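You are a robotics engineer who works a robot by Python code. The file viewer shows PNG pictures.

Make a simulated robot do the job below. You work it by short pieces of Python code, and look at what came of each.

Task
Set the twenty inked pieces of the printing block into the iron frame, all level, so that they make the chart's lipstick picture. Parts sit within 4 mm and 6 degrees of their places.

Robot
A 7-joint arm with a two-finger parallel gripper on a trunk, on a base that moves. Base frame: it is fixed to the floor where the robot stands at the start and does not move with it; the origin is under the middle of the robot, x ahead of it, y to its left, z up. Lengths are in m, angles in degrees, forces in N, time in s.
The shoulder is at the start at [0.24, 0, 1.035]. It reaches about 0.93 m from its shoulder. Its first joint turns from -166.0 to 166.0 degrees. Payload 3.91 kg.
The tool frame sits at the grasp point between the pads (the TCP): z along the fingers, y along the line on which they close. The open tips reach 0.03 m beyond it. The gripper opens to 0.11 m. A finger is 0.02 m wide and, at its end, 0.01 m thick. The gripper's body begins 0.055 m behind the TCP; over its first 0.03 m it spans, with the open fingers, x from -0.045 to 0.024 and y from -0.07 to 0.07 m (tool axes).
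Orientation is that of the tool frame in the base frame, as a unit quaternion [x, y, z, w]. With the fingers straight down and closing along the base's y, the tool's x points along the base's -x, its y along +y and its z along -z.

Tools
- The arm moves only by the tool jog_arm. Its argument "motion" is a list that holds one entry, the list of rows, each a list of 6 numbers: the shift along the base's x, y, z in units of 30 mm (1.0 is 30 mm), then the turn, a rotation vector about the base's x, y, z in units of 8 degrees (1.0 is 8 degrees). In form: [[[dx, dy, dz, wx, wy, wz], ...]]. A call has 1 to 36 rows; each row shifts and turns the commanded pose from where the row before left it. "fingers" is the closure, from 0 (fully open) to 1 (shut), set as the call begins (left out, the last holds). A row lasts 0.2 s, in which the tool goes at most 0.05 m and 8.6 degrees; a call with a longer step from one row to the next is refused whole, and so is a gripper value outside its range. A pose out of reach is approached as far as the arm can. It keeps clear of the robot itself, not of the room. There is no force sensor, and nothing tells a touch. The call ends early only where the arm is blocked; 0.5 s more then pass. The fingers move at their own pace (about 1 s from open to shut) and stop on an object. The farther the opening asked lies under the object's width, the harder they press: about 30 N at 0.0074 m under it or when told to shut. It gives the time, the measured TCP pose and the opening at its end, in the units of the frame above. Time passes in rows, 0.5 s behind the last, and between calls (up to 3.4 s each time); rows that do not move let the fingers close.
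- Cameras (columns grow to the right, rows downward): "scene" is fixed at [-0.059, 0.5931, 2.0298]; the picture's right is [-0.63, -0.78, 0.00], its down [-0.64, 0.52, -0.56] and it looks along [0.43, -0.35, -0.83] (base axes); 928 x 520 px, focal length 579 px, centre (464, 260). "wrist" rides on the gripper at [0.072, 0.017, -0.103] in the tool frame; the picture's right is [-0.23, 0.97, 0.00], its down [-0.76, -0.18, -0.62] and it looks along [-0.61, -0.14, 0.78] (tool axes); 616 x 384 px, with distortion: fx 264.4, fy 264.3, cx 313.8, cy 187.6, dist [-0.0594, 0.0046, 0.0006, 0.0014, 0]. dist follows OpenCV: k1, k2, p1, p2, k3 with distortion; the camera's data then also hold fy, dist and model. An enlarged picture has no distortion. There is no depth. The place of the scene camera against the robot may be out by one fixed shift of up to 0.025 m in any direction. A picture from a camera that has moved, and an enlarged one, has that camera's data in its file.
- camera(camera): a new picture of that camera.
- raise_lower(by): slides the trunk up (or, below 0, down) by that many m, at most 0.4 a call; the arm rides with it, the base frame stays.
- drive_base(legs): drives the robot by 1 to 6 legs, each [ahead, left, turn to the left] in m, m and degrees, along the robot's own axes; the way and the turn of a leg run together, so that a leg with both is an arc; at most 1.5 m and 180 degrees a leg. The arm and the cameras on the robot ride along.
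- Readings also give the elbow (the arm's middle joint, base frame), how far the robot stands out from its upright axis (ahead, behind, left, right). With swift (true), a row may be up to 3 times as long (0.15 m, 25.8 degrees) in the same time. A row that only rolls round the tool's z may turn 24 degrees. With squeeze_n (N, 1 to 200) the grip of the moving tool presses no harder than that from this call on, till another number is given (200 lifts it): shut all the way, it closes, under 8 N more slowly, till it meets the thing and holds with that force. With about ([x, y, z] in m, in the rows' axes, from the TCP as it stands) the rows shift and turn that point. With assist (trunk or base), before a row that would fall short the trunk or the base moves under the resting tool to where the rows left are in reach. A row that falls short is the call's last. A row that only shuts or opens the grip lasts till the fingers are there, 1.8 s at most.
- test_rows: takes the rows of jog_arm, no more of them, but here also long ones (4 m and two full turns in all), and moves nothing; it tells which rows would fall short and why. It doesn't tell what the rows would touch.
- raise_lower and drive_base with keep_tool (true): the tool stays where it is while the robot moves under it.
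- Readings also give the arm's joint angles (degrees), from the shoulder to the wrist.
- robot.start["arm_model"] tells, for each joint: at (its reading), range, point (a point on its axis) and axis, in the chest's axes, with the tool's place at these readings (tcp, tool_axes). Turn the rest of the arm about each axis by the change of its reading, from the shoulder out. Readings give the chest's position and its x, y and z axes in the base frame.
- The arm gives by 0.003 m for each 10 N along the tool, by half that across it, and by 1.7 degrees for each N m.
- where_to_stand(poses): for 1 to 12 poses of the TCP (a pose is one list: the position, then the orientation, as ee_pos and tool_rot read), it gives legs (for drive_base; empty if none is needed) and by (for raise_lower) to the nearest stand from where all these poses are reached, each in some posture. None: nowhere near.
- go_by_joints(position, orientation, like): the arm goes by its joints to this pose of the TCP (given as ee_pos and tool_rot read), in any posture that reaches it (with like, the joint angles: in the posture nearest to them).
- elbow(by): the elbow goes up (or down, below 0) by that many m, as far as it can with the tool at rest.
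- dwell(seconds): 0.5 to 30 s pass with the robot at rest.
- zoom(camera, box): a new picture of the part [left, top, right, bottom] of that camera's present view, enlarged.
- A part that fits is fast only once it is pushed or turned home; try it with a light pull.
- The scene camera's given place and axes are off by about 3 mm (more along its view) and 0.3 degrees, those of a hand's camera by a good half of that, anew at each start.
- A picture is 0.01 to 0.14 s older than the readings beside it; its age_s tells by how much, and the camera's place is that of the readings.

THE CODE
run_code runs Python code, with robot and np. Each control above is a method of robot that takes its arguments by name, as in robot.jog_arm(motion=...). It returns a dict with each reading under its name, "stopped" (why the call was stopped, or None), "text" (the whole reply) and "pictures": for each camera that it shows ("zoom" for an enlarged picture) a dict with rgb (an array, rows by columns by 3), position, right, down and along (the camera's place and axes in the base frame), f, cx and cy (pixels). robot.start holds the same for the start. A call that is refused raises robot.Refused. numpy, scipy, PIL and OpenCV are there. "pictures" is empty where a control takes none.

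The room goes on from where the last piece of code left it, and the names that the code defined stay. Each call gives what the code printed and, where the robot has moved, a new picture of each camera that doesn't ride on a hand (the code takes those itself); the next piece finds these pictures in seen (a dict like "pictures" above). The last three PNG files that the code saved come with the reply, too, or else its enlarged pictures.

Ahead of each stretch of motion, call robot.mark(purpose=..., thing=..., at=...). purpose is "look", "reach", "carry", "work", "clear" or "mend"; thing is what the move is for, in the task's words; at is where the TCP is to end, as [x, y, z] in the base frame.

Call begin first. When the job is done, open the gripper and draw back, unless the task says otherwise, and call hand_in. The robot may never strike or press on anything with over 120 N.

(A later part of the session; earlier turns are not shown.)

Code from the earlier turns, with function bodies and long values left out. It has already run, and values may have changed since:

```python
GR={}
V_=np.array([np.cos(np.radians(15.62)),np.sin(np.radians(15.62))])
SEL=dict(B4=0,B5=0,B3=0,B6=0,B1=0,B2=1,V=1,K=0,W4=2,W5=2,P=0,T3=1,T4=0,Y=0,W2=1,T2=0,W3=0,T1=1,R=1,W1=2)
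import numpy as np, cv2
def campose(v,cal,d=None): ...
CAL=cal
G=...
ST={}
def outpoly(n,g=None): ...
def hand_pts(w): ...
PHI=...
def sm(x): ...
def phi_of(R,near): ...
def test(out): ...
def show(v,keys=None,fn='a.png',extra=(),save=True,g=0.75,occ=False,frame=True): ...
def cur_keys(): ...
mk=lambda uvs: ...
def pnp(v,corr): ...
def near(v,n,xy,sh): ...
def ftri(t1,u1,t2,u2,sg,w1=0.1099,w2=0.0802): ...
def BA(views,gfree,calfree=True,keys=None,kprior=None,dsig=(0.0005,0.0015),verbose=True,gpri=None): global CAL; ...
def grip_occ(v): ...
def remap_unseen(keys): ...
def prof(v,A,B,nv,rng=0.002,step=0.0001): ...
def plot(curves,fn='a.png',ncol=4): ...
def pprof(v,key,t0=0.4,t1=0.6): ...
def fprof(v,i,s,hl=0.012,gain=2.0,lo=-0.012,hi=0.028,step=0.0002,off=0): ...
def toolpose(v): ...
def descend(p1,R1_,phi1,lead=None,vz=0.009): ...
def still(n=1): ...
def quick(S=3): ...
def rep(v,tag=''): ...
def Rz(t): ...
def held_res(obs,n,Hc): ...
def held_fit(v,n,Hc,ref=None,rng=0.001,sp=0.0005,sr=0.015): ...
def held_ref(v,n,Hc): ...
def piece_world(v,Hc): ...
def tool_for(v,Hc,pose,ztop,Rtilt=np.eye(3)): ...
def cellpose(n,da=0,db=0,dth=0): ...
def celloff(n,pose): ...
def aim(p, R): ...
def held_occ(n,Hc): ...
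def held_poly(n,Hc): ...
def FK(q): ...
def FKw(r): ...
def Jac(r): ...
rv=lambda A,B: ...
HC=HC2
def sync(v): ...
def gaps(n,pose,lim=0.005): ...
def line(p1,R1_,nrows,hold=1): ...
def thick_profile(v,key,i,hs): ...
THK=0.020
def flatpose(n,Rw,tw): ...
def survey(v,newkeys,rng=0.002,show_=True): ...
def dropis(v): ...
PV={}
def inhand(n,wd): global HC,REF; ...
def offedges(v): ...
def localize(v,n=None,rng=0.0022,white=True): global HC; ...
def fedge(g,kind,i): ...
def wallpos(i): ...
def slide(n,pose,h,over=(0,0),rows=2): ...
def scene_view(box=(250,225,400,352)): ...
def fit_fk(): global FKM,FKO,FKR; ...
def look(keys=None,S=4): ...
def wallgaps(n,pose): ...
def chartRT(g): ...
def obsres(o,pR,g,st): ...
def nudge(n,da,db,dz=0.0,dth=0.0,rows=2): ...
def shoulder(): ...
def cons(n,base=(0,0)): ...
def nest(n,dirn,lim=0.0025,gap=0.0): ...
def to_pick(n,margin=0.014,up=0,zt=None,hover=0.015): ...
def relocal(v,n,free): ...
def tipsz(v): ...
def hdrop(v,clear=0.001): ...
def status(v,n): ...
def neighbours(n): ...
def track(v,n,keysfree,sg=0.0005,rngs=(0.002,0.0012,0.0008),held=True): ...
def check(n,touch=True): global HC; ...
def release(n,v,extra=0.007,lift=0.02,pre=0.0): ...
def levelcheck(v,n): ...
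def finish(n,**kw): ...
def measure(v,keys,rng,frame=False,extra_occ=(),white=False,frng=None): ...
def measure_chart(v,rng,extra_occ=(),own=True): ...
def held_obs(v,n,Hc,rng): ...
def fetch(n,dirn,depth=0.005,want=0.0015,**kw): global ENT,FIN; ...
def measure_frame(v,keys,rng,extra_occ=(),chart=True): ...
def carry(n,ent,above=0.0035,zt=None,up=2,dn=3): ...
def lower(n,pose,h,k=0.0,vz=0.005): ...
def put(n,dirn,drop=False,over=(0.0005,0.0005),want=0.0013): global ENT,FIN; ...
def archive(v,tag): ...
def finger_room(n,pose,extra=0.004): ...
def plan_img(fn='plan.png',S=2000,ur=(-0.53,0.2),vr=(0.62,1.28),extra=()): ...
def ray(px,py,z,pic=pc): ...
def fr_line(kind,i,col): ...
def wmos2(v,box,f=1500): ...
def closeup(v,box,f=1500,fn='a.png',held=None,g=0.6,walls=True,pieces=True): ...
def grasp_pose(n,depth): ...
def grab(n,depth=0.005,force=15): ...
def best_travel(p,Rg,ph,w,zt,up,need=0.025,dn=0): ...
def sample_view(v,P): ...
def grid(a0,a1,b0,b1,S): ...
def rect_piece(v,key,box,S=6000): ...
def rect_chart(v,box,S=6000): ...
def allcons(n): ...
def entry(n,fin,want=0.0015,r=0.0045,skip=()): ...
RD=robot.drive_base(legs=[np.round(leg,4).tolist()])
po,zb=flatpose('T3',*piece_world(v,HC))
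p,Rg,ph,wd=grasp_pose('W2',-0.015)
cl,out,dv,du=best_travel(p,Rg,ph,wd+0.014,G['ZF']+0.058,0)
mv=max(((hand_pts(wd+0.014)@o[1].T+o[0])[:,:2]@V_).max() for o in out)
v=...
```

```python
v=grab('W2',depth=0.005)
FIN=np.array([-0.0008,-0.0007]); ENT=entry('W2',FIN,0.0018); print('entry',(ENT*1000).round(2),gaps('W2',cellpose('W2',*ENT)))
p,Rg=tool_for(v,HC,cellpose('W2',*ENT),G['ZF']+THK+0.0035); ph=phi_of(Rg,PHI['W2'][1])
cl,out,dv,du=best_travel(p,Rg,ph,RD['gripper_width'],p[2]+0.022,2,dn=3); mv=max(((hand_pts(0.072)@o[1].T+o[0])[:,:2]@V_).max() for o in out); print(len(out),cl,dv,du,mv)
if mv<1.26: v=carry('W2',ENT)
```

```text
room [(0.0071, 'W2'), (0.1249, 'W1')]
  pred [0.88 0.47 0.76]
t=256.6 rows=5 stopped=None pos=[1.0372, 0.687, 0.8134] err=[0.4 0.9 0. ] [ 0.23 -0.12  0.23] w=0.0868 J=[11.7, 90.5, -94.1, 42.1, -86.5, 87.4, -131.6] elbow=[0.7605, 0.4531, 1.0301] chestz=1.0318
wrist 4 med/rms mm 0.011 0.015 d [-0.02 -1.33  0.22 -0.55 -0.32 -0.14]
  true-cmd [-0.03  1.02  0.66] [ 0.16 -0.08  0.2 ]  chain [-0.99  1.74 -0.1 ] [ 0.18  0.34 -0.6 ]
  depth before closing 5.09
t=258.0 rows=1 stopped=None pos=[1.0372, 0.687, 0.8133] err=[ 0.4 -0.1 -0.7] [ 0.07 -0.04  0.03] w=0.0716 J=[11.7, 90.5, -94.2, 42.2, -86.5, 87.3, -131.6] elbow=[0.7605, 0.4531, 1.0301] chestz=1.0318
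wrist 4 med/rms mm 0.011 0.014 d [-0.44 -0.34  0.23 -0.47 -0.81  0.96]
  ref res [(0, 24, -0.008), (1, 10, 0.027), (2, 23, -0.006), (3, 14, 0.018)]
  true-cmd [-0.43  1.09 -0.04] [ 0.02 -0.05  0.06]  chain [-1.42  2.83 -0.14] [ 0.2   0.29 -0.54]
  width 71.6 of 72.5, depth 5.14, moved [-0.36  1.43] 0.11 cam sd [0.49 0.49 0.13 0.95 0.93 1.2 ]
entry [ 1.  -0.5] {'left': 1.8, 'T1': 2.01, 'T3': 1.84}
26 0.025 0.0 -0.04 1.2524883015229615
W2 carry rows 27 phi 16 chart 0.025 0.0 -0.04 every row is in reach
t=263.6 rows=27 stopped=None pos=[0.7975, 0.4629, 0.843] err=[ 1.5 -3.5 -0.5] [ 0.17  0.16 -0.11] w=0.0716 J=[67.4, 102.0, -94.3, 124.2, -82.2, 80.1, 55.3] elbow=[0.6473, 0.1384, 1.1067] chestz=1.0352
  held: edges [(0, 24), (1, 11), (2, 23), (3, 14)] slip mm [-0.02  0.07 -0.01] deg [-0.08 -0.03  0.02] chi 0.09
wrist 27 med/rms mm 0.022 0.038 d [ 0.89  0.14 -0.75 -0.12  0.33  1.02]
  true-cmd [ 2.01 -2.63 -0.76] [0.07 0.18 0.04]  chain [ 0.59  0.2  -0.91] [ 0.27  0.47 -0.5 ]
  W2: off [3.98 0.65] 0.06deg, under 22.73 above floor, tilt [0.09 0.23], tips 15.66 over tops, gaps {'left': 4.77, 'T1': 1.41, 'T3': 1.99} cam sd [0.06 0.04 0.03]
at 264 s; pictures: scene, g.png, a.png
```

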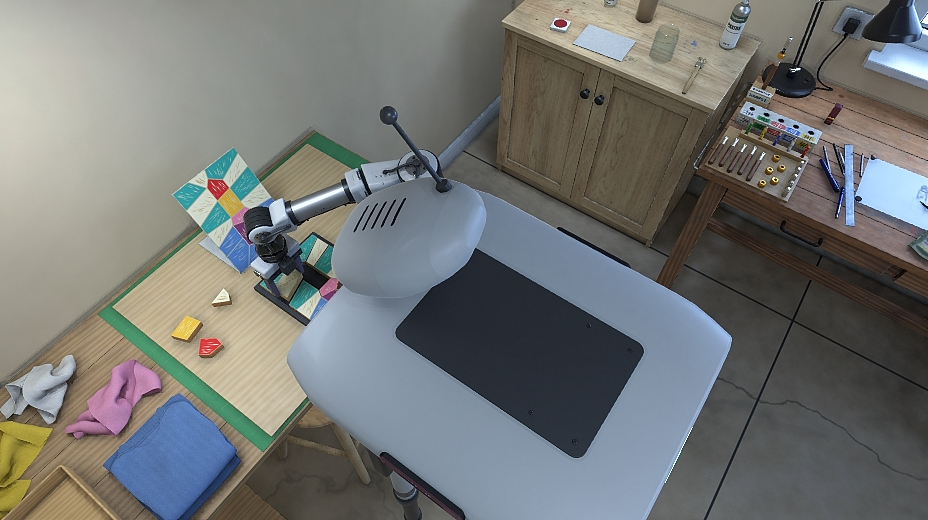

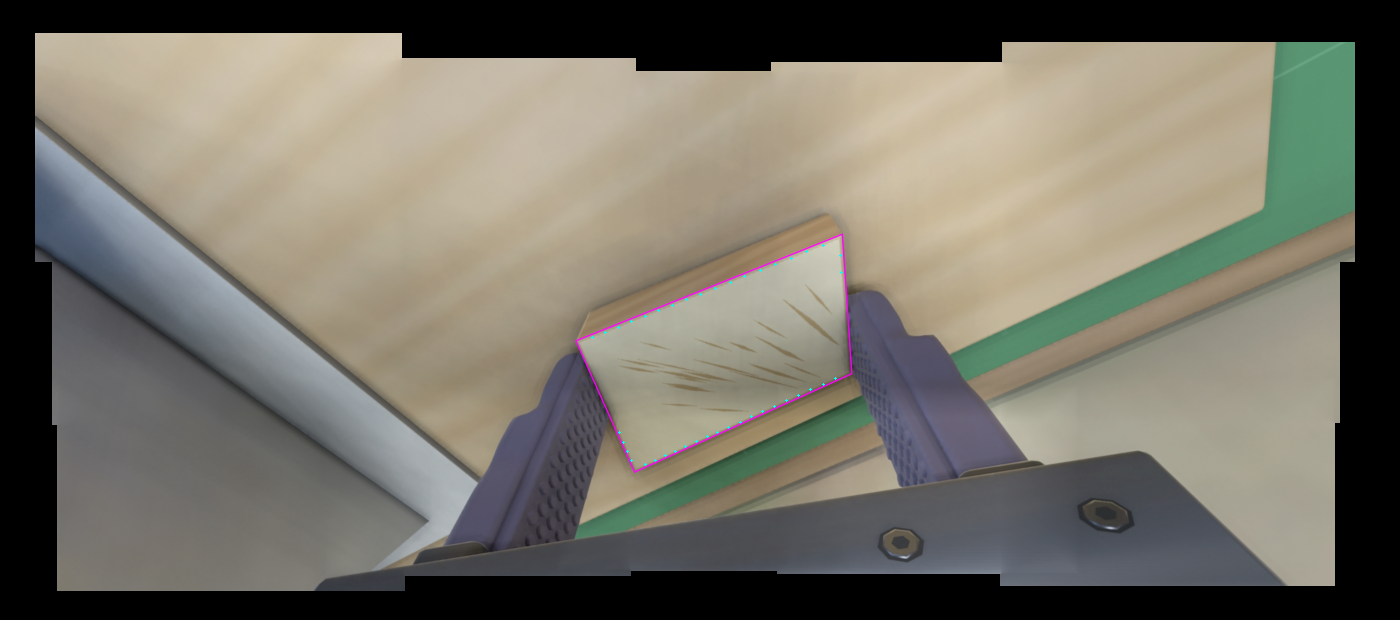

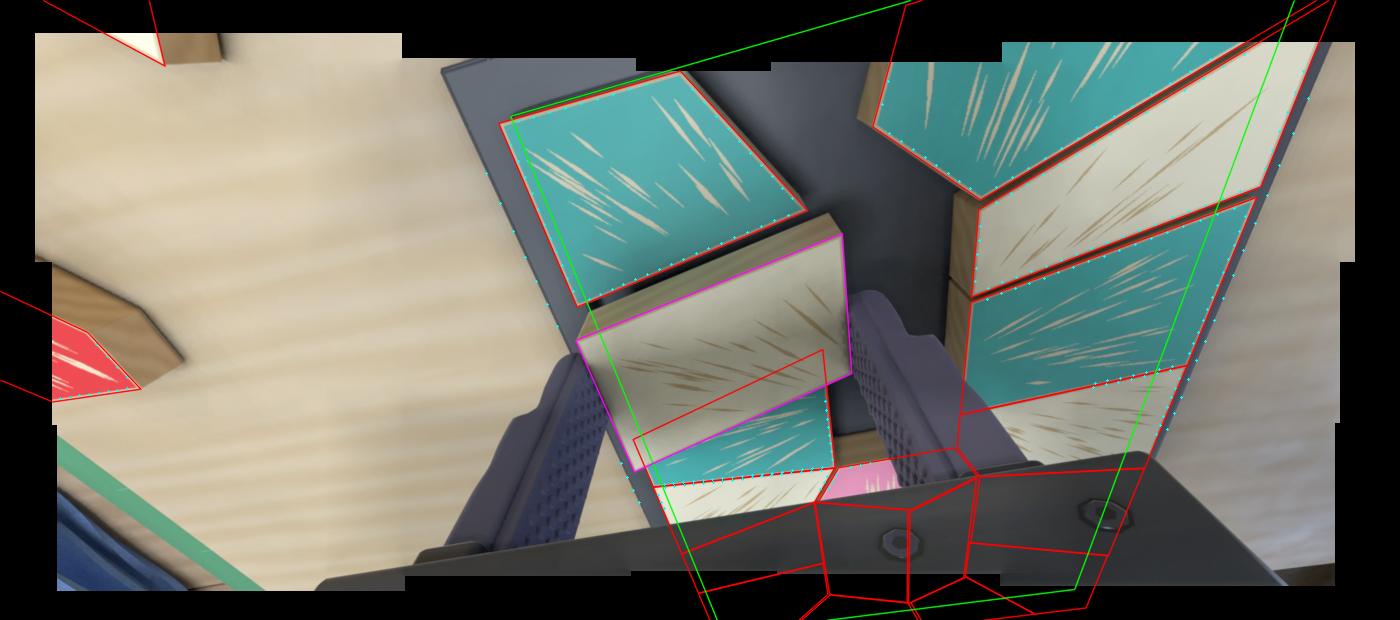

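```python
v=lower('W2',cellpose('W2',0.0016,-0.0003),0.0016)
v=slide('W2',cellpose('W2',-0.0008,-0.0008),0.0008,over=(-0.0007,0))
```

```text
move [ -1.75   2.05 -21.12] pred [0. 0. 0.]
t=265.1 rows=7 stopped=None pos=[0.7947, 0.4676, 0.8239] err=[-1.6  1.7  2.3] [ 0.12  0.23 -0.09] w=0.0716 J=[66.5, 100.8, -96.8, 124.3, -84.7, 78.6, 56.3] elbow=[0.6549, 0.1394, 1.0979] chestz=1.0352
  held: edges [(0, 24), (1, 10), (2, 23), (3, 14)] slip mm [0.01 0.   0.  ] deg [-0.    0.01 -0.01] chi 0.08
wrist 19 med/rms mm 0.022 0.025 d [ 0.13  1.   -0.69 -0.16 -1.08 -1.07]
   moved T1 [-0.62  0.77  0.58] -> [-0.62  0.93  0.16] sd [0.03 0.05 1.44]
  true-cmd [0.74 1.43 2.04] [0.03 0.21 0.05]  chain [1.33 1.63 1.14] [ 0.31  0.68 -0.44]
  W2: off [0.35 0.65] 0.05deg, under 3.65 above floor, tilt [0.1 0.2], tips -3.41 over tops, gaps {'left': 1.15, 'T1': 0.97, 'T3': 3.1} cam sd [0.07 0.05 0.05]
  move [-2.07  1.42 -2.85] [-0.04 -0.22 -0.05]
t=265.9 rows=3 stopped=None pos=[0.7941, 0.4686, 0.8191] err=[-0.8 -0.1 -1.7] [-0.62 -0.21 -0.21] w=0.0716 J=[66.0, 100.9, -97.3, 124.7, -85.4, 78.6, 57.5] elbow=[0.6553, 0.1456, 1.0992] chestz=1.0352
  held: edges [(0, 24), (1, 10), (2, 23), (3, 15)] slip mm [ 0.03 -0.01 -0.01] deg [ 0.  0. -0.] chi 0.09
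wrist 17 med/rms mm 0.017 0.025 d [ 0.47  0.45  0.8  -1.09  0.88  0.04]
  true-cmd [ 0.43 -0.26  0.02] [-0.51 -0.13 -0.27]  chain [1.76 1.37 1.15] [-0.2   0.56 -0.71]
  W2: off [-0.7  -0.47] -0.27deg, under 0.80 above floor, tilt [-0.52  0.01], tips -6.64 over tops, gaps {'left': -0.06, 'T1': 1.82, 'T3': 2.17} cam sd [0.08 0.06 0.07]
at 266 s; pictures: scene, a.png
```

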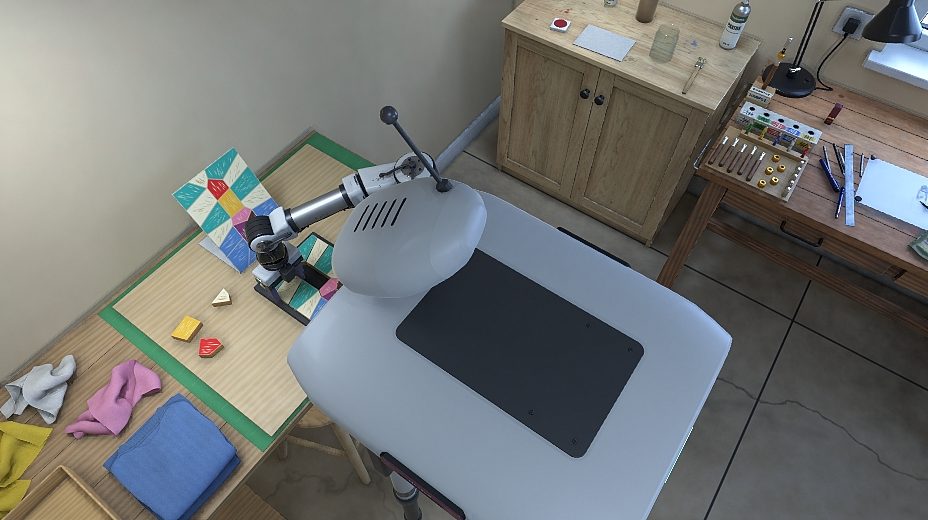

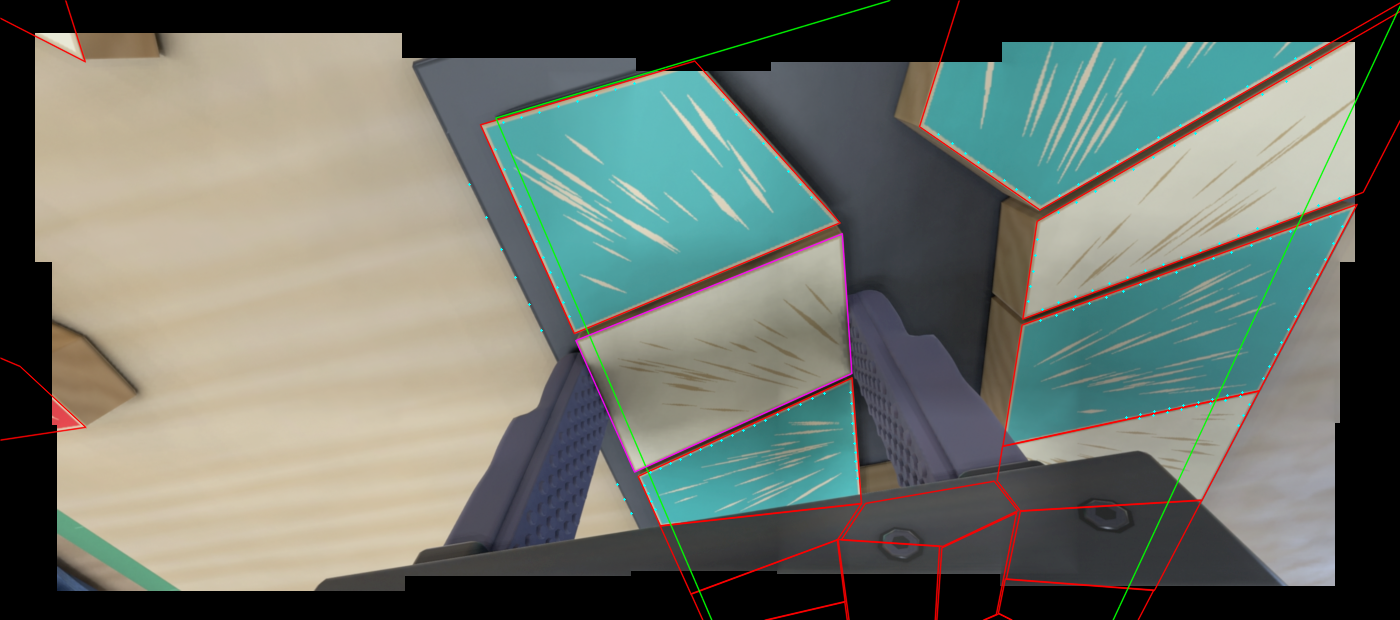

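```python
finish('W2')
for n in ('Y','R','W1'):
    print(n,[(k_,np.round(A[np.argmax(A[:,2])]*[1,1,1000],2).tolist()) for k_,A in allcons(n).items()])
    for i,g in enumerate(GR[n][:4]): print('   ',i,'*' if i==SEL[n] else ' ',g)
    print((outpoly(n)*1000).round(1).tolist())
```

```text
t=267.3 rows=5 stopped=None pos=[0.7922, 0.4687, 0.8398] err=[-3.2  0.2 -1. ] [ 0.29 -0.49  0.06] w=0.0785 J=[66.9, 102.2, -94.7, 125.3, -83.2, 79.4, 57.3] elbow=[0.6505, 0.1443, 1.1073] chestz=1.0352
wrist 32 med/rms mm 0.019 0.037 d [ 1.51  0.4  -0.23 -1.42  0.18  0.43]
   moved W2 [-0.7  -0.47 -4.7 ] -> [-0.76 -0.2   0.22] sd [0.03 0.03 0.98]
  true-cmd [-2.05  0.29 -1.18] [ 0.34 -0.34  0.06]  chain [-0.28  1.66 -0.03] [ 0.14  0.22 -0.65]
   level W2: edges 4 dz -0.03+-0.13 tilt [-0.01 -0.09] [0.18 0.24]
  SET W2 [-0.76 -0.2 ] 0.01 {'left': 0.04, 'T1': 1.59, 'T3': 2.62}
Y [('W5', [-1.0, -0.0, 1.14]), ('T4', [-1.0, -0.0, 1.24]), ('W3', [-1.0, -0.01, 1.19]), ('W4', [0.08, 1.0, 2.27]), ('P', [-0.01, 1.0, 2.15]), ('T3', [1.0, 0.0, 1.14]), ('W2', [1.0, -0.0, 1.17])]
    0 * {'c': array([1.2250456e-05, 2.5751810e-02]), 'n': array([9.99999978e-01, 2.10371658e-04]), 'w': np.float64(0.04231029202611974), 'kind': 'par52', 'off': np.float64(0.0), 'blk': ['T3', 'T4']}
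    1   {'c': array([0.01441002, 0.02624166]), 'n': array([-0.1325109 ,  0.99118155]), 'w': np.float64(0.057196875023779), 'kind': 'vtx8', 'off': np.float64(-0.013975884534686935), 'blk': ['R', 'P', 'W5']}
[[-21.7, -1.8], [21.7, -1.8], [21.7, 57.5], [-21.7, 51.7]]
R [('T1', [0.71, -0.71, 1.85]), ('T2', [-0.65, -0.76, 1.6]), ('T4', [-0.19, 0.98, 3.04]), ('W3', [-1.0, -0.0, 0.82]), ('T3', [-0.13, 0.99, 2.83]), ('W2', [1.0, 0.0, 1.09])]
    0   {'c': array([-0.00220358,  0.07934239]), 'n': array([ 0.13300492, -0.99111538]), 'w': np.float64(0.051294764891477246), 'kind': 'vtx20', 'off': np.float64(0.0), 'blk': ['W1', 'T2', 'Y']}
    1 * {'c': array([1.93265336e-05, 7.36451239e-02]), 'n': array([9.99999999e-01, 4.04575312e-05]), 'w': np.float64(0.042407432412361966), 'kind': 'par25', 'off': np.float64(-0.0009782246553544233), 'blk': ['T2', 'W2', 'W3']}
    2   {'c': array([-0.0050182 ,  0.07059333]), 'n': array([0.65010222, 0.75984676]), 'w': np.float64(0.050915209027295565), 'kind': 'vtx12', 'off': np.float64(0.0), 'blk': ['T2', 'W2', 'T3', 'Y']}
    3   {'c': array([0.00033405, 0.07329984]), 'n': array([-0.70628156,  0.70793105]), 'w': np.float64(0.053139957199652484), 'kind': 'vtx7', 'off': np.float64(-0.000413419158049759), 'blk': ['T1', 'W1', 'W2', 'W3', 'Y', 'T4']}
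[[-21.8, 52.2], [21.8, 58.1], [21.8, 83.8], [-5.9, 107.5], [-21.8, 91.7]]
W1 [('far', [0.0, -1.0, 0.93]), ('T1', [0.83, 0.56, 0.28]), ('T2', [-0.94, 0.34, 0.67]), ('W2', [0.83, 0.56, 1.14])]
    0   {'c': array([-0.02890172,  0.11301661]), 'n': array([ 0.70590722, -0.70830431]), 'w': np.float64(0.04342809566213912), 'kind': 'vtx8', 'off': np.float64(-0.006133505317973693), 'blk': ['T1', 'R']}
    1   {'c': array([-0.02616338,  0.11569658]), 'n': array([ 0.93910978, -0.34361725]), 'w': np.float64(0.04519643383546582), 'kind': 'vtx6', 'off': np.float64(0.0002733860400510324), 'blk': ['T1', 'T2', 'R']}
    2 * {'c': array([-0.02059479,  0.10802615]), 'n': array([6.93992785e-04, 9.99999759e-01]), 'w': np.float64(0.03647001553848063), 'kind': 'vtx23', 'off': np.float64(0.0), 'blk': ['T1', 'W2', 'R']}
    3   {'c': array([-0.01574987,  0.11667165]), 'n': array([-0.82588962, -0.56383183]), 'w': np.float64(0.039718581884987364), 'kind': 'vtx17', 'off': np.float64(0.0), 'blk': ['T1', 'T2']}
[[-22.0, 92.1], [-6.1, 108.0], [1.8, 129.6], [-47.6, 129.6]]
at 267 s; pictures: scene, z.png
```

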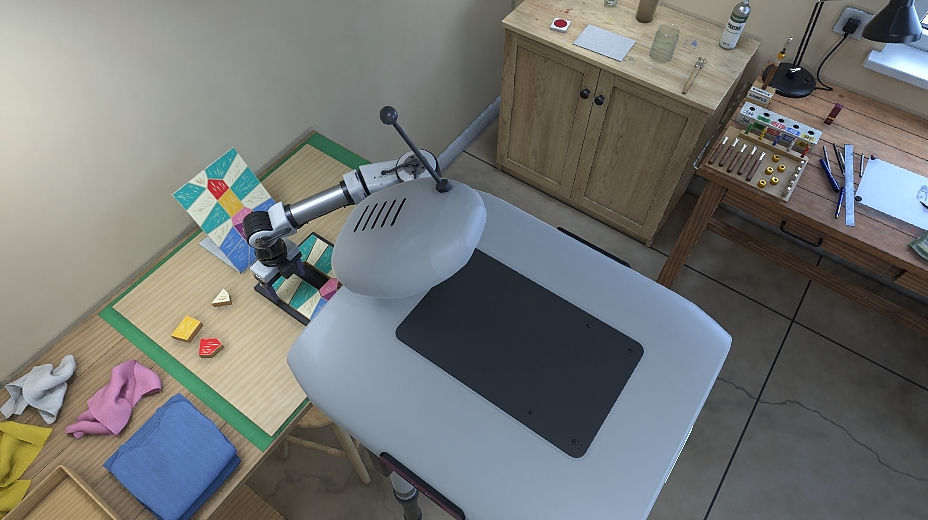

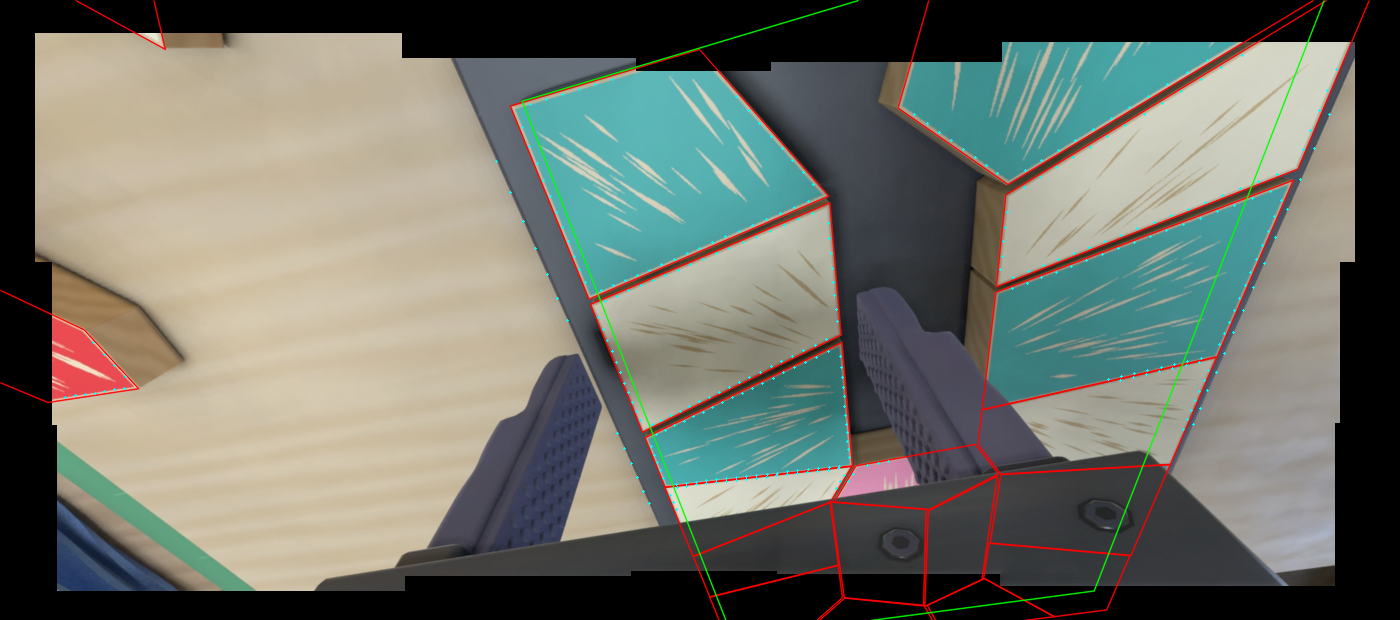

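```python
CH0=np.array([0.0005,0.0013,0.0004])
v=to_pick('Y'); v=grab('Y',depth=0.004)
ENT=np.array([0.0,0.0008]); print(gaps('Y',cellpose('Y',*ENT)))
v=carry('Y',ENT,above=0.003)
```

```text
Y rows 15 phi 118 chart 0.076 0.0 0.0 every row is in reach
t=270.5 rows=15 stopped=None pos=[0.856, 0.7188, 0.8335] err=[ 1.2  0.9 -0.6] [-0.16 -0.04 -0.15] w=0.0575 J=[25.0, 95.5, -94.9, 90.8, -84.5, 85.2, -37.3] elbow=[0.7635, 0.3703, 1.0664] chestz=1.0352
wrist 9 med/rms mm 0.023 0.034 d [ 0.65 -0.14 -0.02 -0.06  1.68 -0.29]
   ('Y', 'b') shift [0.15 0.06] -0.06 deg sd [0.06 0.09 1.62]
  true-cmd [ 1.55  2.42 -0.15] [-0.14  0.14 -0.04]  chain [ 1.26  4.09 -0.17] [-0.01  0.36 -0.69]
  room [(0.0069, 'R'), (0.007, 'Y')]
  pred [-0.46 -1.67  0.34]
t=271.6 rows=5 stopped=None pos=[0.8556, 0.7169, 0.8148] err=[ 0.2 -2.7  0. ] [-0.04  0.16 -0.25] w=0.0575 J=[25.2, 94.2, -96.2, 91.1, -85.9, 83.8, -37.0] elbow=[0.7622, 0.3646, 1.0557] chestz=1.0352
wrist 9 med/rms mm 0.020 0.030 d [-0.3   0.82 -0.03  1.01  0.45 -0.15]
  true-cmd [ 0.33 -0.95  0.58] [-0.06  0.16 -0.14]  chain [1.6  3.13 0.41] [-0.07  0.52 -0.83]
  depth before closing 3.76
t=273.0 rows=1 stopped=None pos=[0.8568, 0.7182, 0.8158] err=[ 1.  -0.5  0.5] [ 0.02 -0.01 -0.11] w=0.0428 J=[25.2, 94.2, -96.2, 91.1, -85.8, 83.8, -37.0] elbow=[0.7622, 0.3646, 1.0557] chestz=1.0352
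wrist 9 med/rms mm 0.026 0.036 d [ 0.98 -0.23  1.61 -0.08  2.51 -0.04]
  ref res [(0, 13, 0.035), (1, 17, -0.014), (2, 13, 0.028), (3, 11, -0.005)]
  true-cmd [ 0.07 -0.1   0.77] [-0.03 -0.   -0.03]  chain [1.66 3.03 1.18] [-0.1   0.52 -0.86]
  width 42.8 of 43.4, depth 2.99, moved [0.66 0.33] -0.03 cam sd [0.14 0.11 0.11 0.8  0.68 0.94]
{'W5': 1.14, 'T4': 1.24, 'W3': 1.18, 'W4': 3.06, 'P': 2.95, 'T3': 1.14, 'W2': 1.17}
Y carry rows 20 phi 16 chart 0.089 0.0 0.0 every row is in reach
t=277.1 rows=20 stopped=None pos=[0.7753, 0.4016, 0.8426] err=[-1.4  0.3 -2.5] [-0.19  0.06  0.34] w=0.0428 J=[79.0, 101.9, -93.6, 129.4, -82.8, 79.8, 49.1] elbow=[0.5913, 0.0942, 1.1104] chestz=1.0358
  held: edges [(0, 13), (1, 14), (2, 13), (3, 9)] slip mm [-0.    0.01 -0.01] deg [-0.02  0.04 -0.03] chi 0.13
wrist 28 med/rms mm 0.014 0.051 d [ 1.15 -0.4   0.29  0.39 -0.15 -0.64]
  true-cmd [-0.59  0.97 -1.51] [-0.14  0.16  0.27]  chain [ 1.07  4.   -0.34] [-0.23  0.68 -0.59]
  Y: off [-1.03  0.34] 0.24deg, under 21.48 above floor, tilt [-0.05  0.21], tips 16.57 over tops, gaps {'W5': 2.06, 'T4': 2.21, 'W3': 2.38, 'W4': 2.44, 'P': 2.56, 'T3': 0.04, 'W2': 0.08} cam sd [0.11 0.09 0.06]
   off edges [(('V', 'f'), 1, -0.21), (('K', 'f'), 3, -0.19)]
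at 277 s; pictures: scene, g.png, a.png
```

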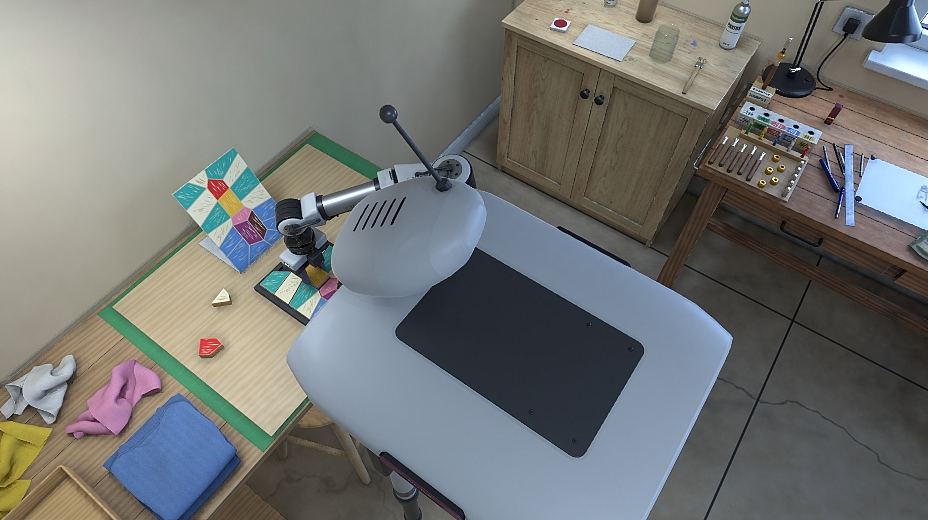

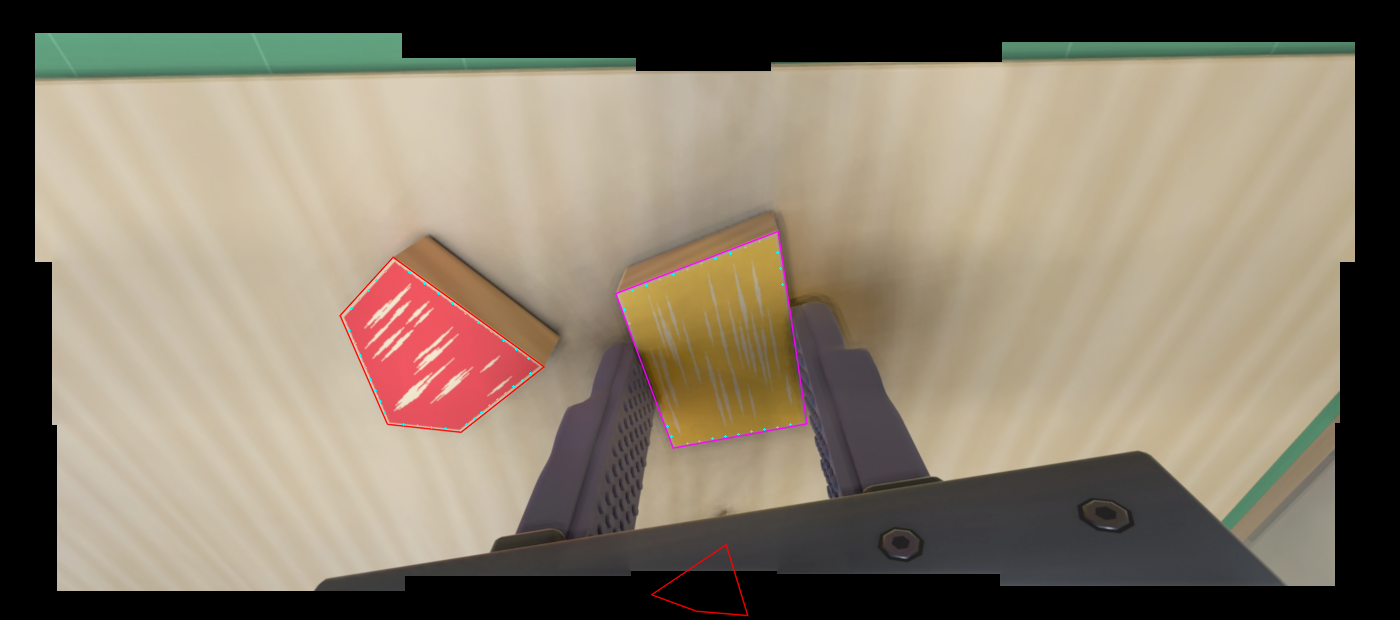

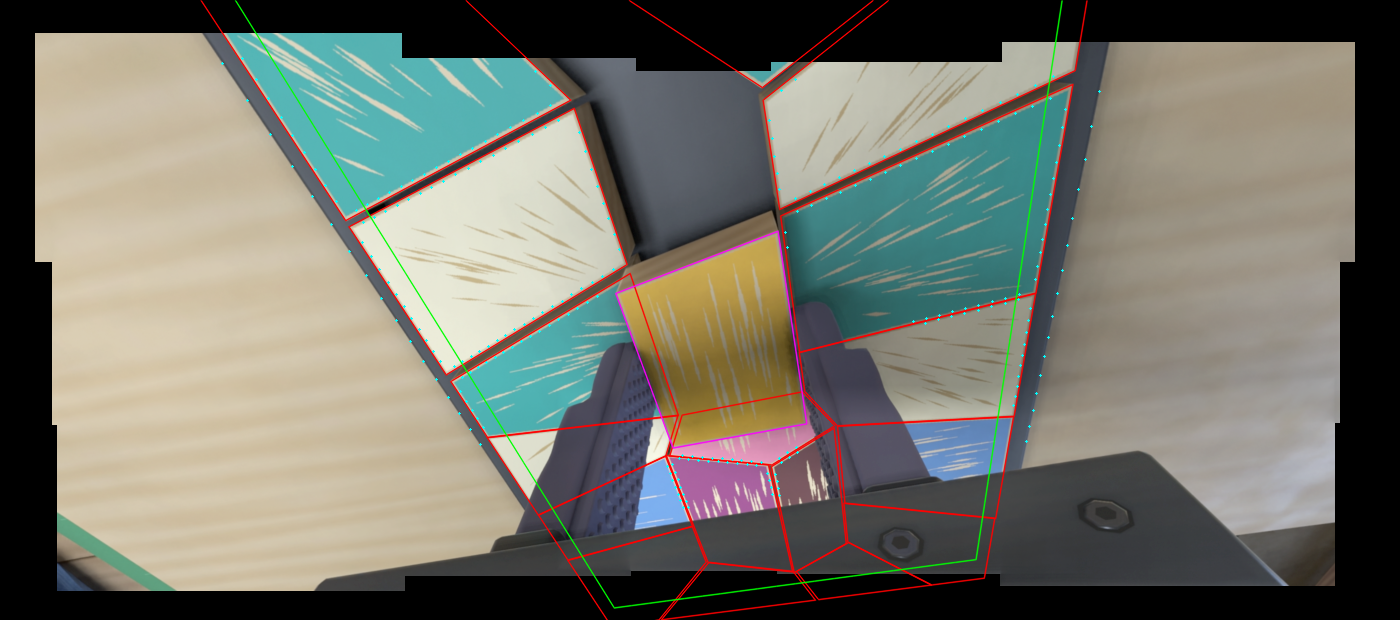

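```python
v=slide('Y',cellpose('Y',-0.0002,0.0003),0.0187,rows=2)
```

```text
move [ 0.03 -0.9  -2.78] [ 0.11 -0.19 -0.24]
t=277.8 rows=3 stopped=None pos=[0.7746, 0.4009, 0.8411] err=[-1.5 -0.4  0.3] [-0.16  0.09  0.31] w=0.0428 J=[79.2, 101.7, -94.0, 129.4, -83.2, 79.6, 48.8] elbow=[0.5916, 0.0962, 1.1038] chestz=1.0358
  held: edges [(0, 13), (1, 9), (2, 13), (3, 12)] slip mm [-0.    0.01  0.03] deg [ 0.03 -0.02 -0.  ] chi 0.22
wrist 27 med/rms mm 0.014 0.049 d [-0.38 -0.82  0.25  1.86 -0.56 -0.61]
  true-cmd [ 0.28 -1.14  0.07] [-0.1   0.22  0.26]  chain [ 1.36  2.86 -0.27] [-0.34  0.91 -0.33]
  Y: off [1.01 0.09] 0.26deg, under 18.80 above floor, tilt [-0.05  0.21], tips 13.85 over tops, gaps {'W5': 0.03, 'T4': 0.17, 'W3': 0.34, 'W4': 2.43, 'P': 2.3, 'T3': 2.08, 'W2': 2.07} cam sd [0.11 0.09 0.07]
   off edges [(('V', 'f'), 1, -0.2), (('K', 'f'), 3, -0.2)]
at 278 s; pictures: scene, a.png
```

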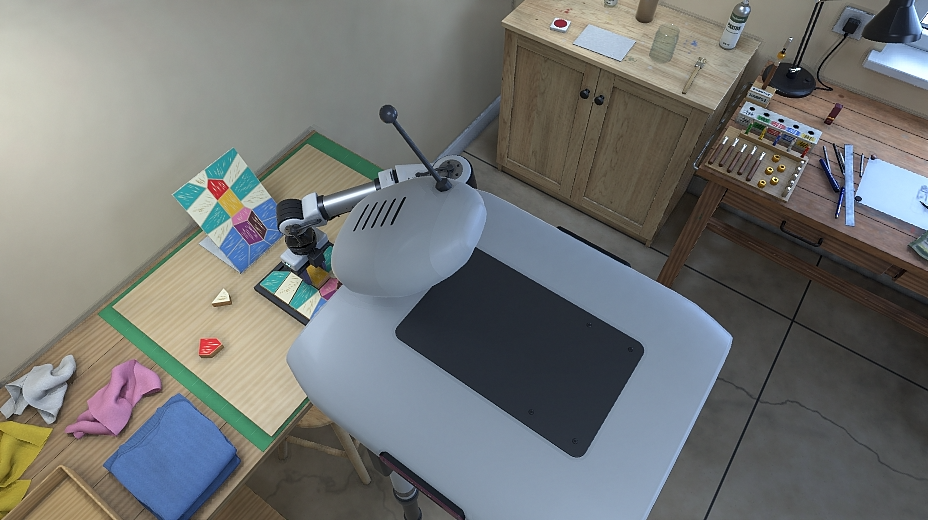

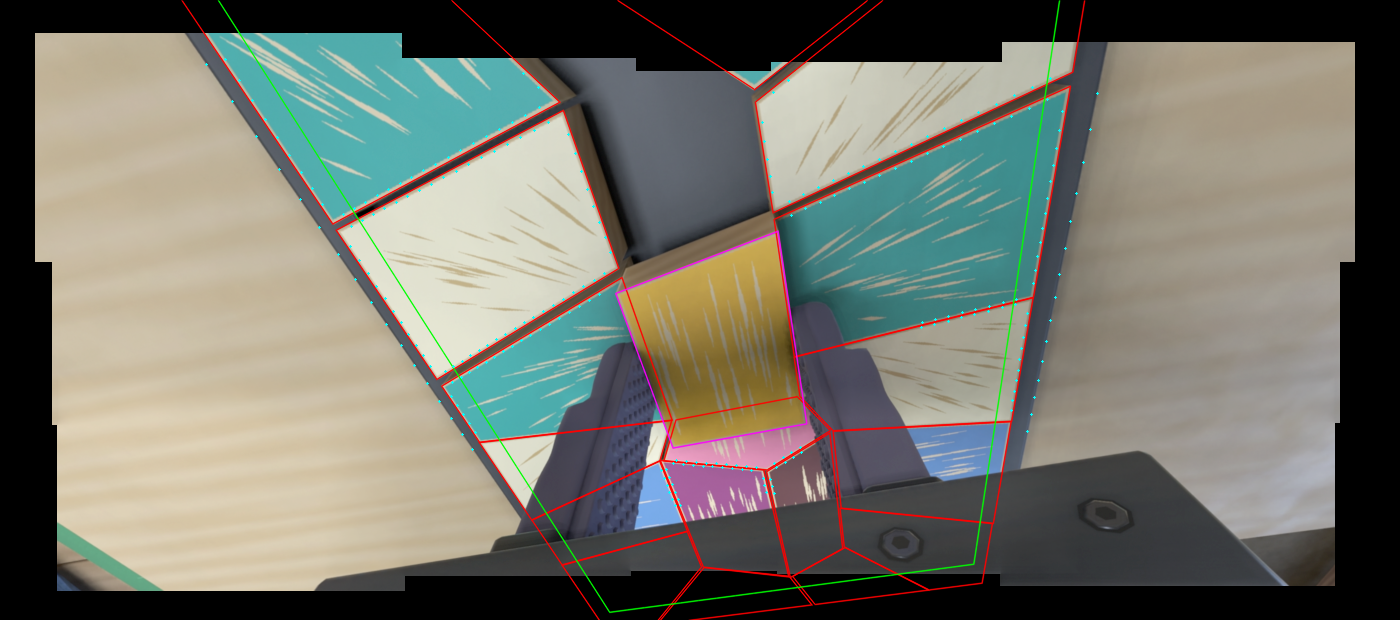

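```python
v=lower('Y',cellpose('Y',-0.0001,-0.0015),hdrop(PV['Y'][-1],0.0014),vz=0.004)
```

```text
move [ -1.99   0.55 -12.46] pred [0. 0. 0.]
t=279.1 rows=6 stopped=None pos=[0.7724, 0.4009, 0.829] err=[-2.   0.2  0.5] [-0.08 -0.62 -0.39] w=0.0428 J=[79.1, 101.1, -95.7, 130.2, -85.5, 78.4, 50.3] elbow=[0.5916, 0.0928, 1.1057] chestz=1.0358
  held: edges [(0, 13), (1, 13), (2, 13), (3, 10)] slip mm [ 0.01 -0.01 -0.03] deg [-0.02 -0.01  0.01] chi 0.11
wrist 26 med/rms mm 0.010 0.045 d [ 0.66  0.04  0.36  1.13 -0.08  1.12]
  true-cmd [0.07 0.68 0.58] [-0.04 -0.5  -0.24]  chain [1.42 3.54 0.32] [-0.38  0.4  -0.57]
  Y: off [-0.58 -0.88] -0.23deg, under 6.89 above floor, tilt [-0.19 -0.45], tips 1.97 over tops, gaps {'W5': 1.77, 'T4': 1.68, 'W3': 1.66, 'W4': 1.38, 'P': 1.16, 'T3': 0.48, 'W2': 1.29} cam sd [0.1  0.1  0.06]
at 279 s; pictures: scene, a.png
```

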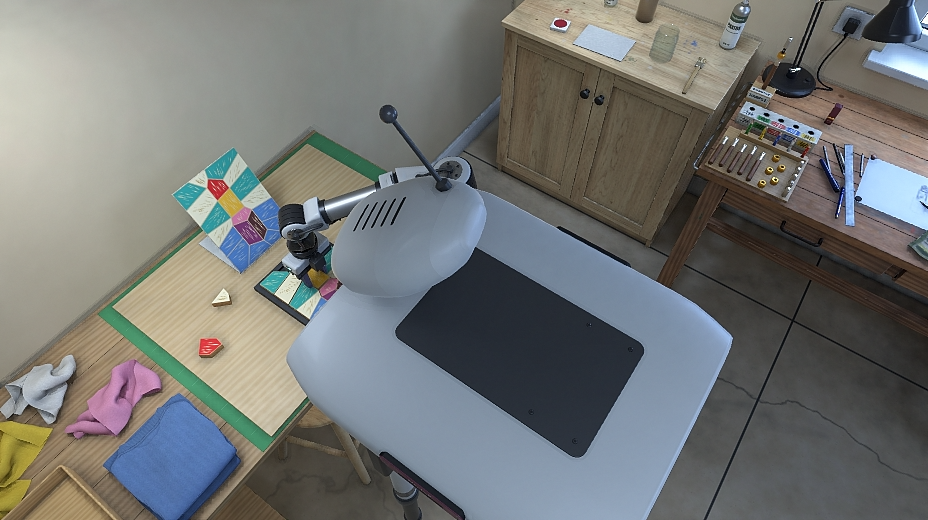

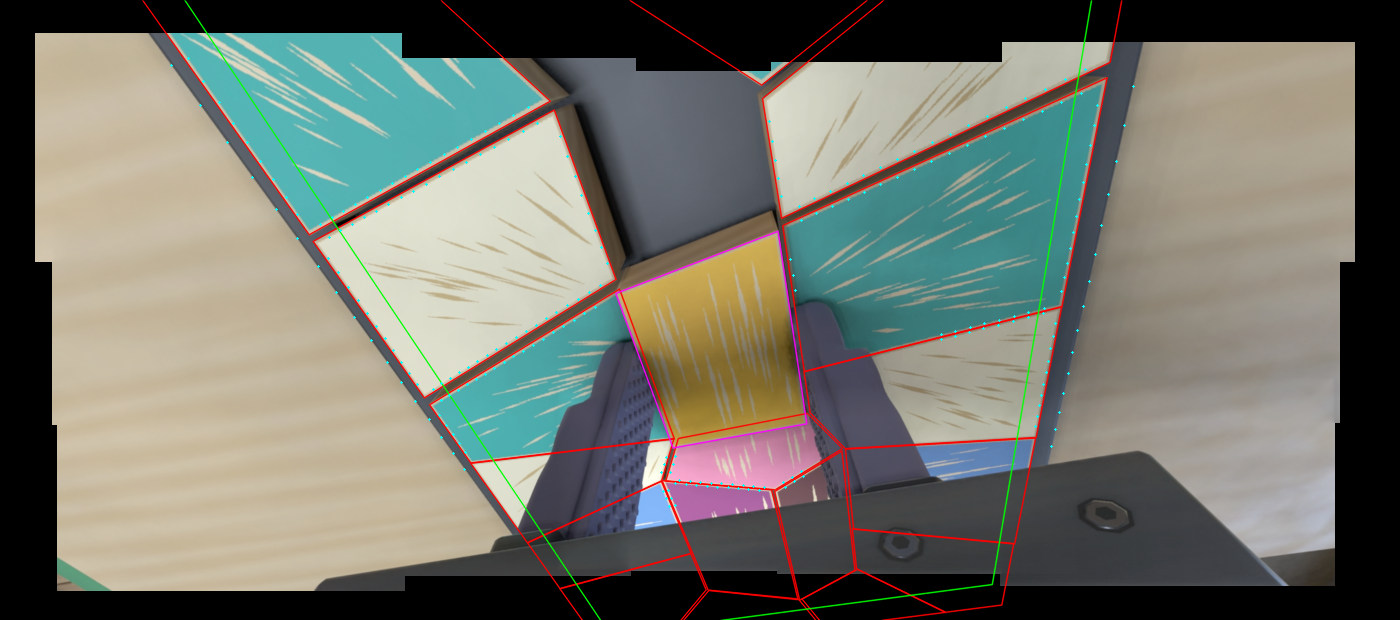

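```python
v=nudge('Y',0.0003,-0.0012,-0.0007,0.2)
po,zb=flatpose('Y',*piece_world(v,HC))
if gaps('Y',po)['P']<0.7: finish('Y')
```

```text
t=279.8 rows=3 stopped=None pos=[0.7721, 0.3996, 0.8287] err=[-1.3 -1.2  0.4] [-0.04 -0.12 -0.35] w=0.0428 J=[79.3, 101.1, -95.7, 130.3, -85.6, 78.3, 50.2] elbow=[0.5931, 0.0916, 1.1026] chestz=1.0358
  held: edges [(0, 13), (1, 13), (2, 13), (3, 10)] slip mm [-0.   -0.01 -0.02] deg [-0.02  0.02  0.  ] chi 0.11
wrist 25 med/rms mm 0.011 0.046 d [-0.26 -0.1  -0.31  0.6   1.51 -0.48]
  true-cmd [ 0.34 -0.19  0.57] [ 0.01 -0.04 -0.21]  chain [1.76 3.36 0.89] [-0.37  0.36 -0.78]
  Y: off [-0.02 -1.78] -0.24deg, under 6.75 above floor, tilt [-0.17 -0.48], tips 1.84 over tops, gaps {'W5': 1.21, 'T4': 1.14, 'W3': 1.3, 'W4': 1.14, 'P': 0.27, 'T3': 1.03, 'W2': 2.29} cam sd [0.11 0.1  0.06]
t=282.1 rows=5 stopped=None pos=[0.7727, 0.401, 0.8468] err=[-1.1  0.4 -2.1] [ 0.16  0.07 -0.02] w=0.0495 J=[79.9, 102.3, -92.9, 130.1, -82.6, 79.6, 49.4] elbow=[0.5893, 0.0936, 1.1115] chestz=1.0358
wrist 35 med/rms mm 0.018 0.048 d [ 0.07 -0.64  0.18  1.14 -0.02  0.74]
   moved Y [-0.02 -1.78 -4.25] -> [ 0.37 -1.48 -4.71] sd [0.04 0.04 1.4 ]
  true-cmd [ 0.14 -0.21 -1.18] [ 0.28  0.27 -0.02]  chain [ 1.9   3.15 -0.3 ] [-0.09  0.62 -0.8 ]
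   off edges [(('V', 'f'), 1, -0.22), (('K', 'f'), 3, -0.18)]
   level Y: edges 4 dz -0.40+-0.19 tilt [-0.21 -0.02] [0.2  0.32]
  SET Y [ 0.37 -1.48] -0.27 {'W5': 0.82, 'T4': 0.77, 'W3': 1.05, 'W4': 1.51, 'P': 0.55, 'T3': 1.39, 'W2': 2.1}
at 282 s; pictures: scene, a.png, z.png
```

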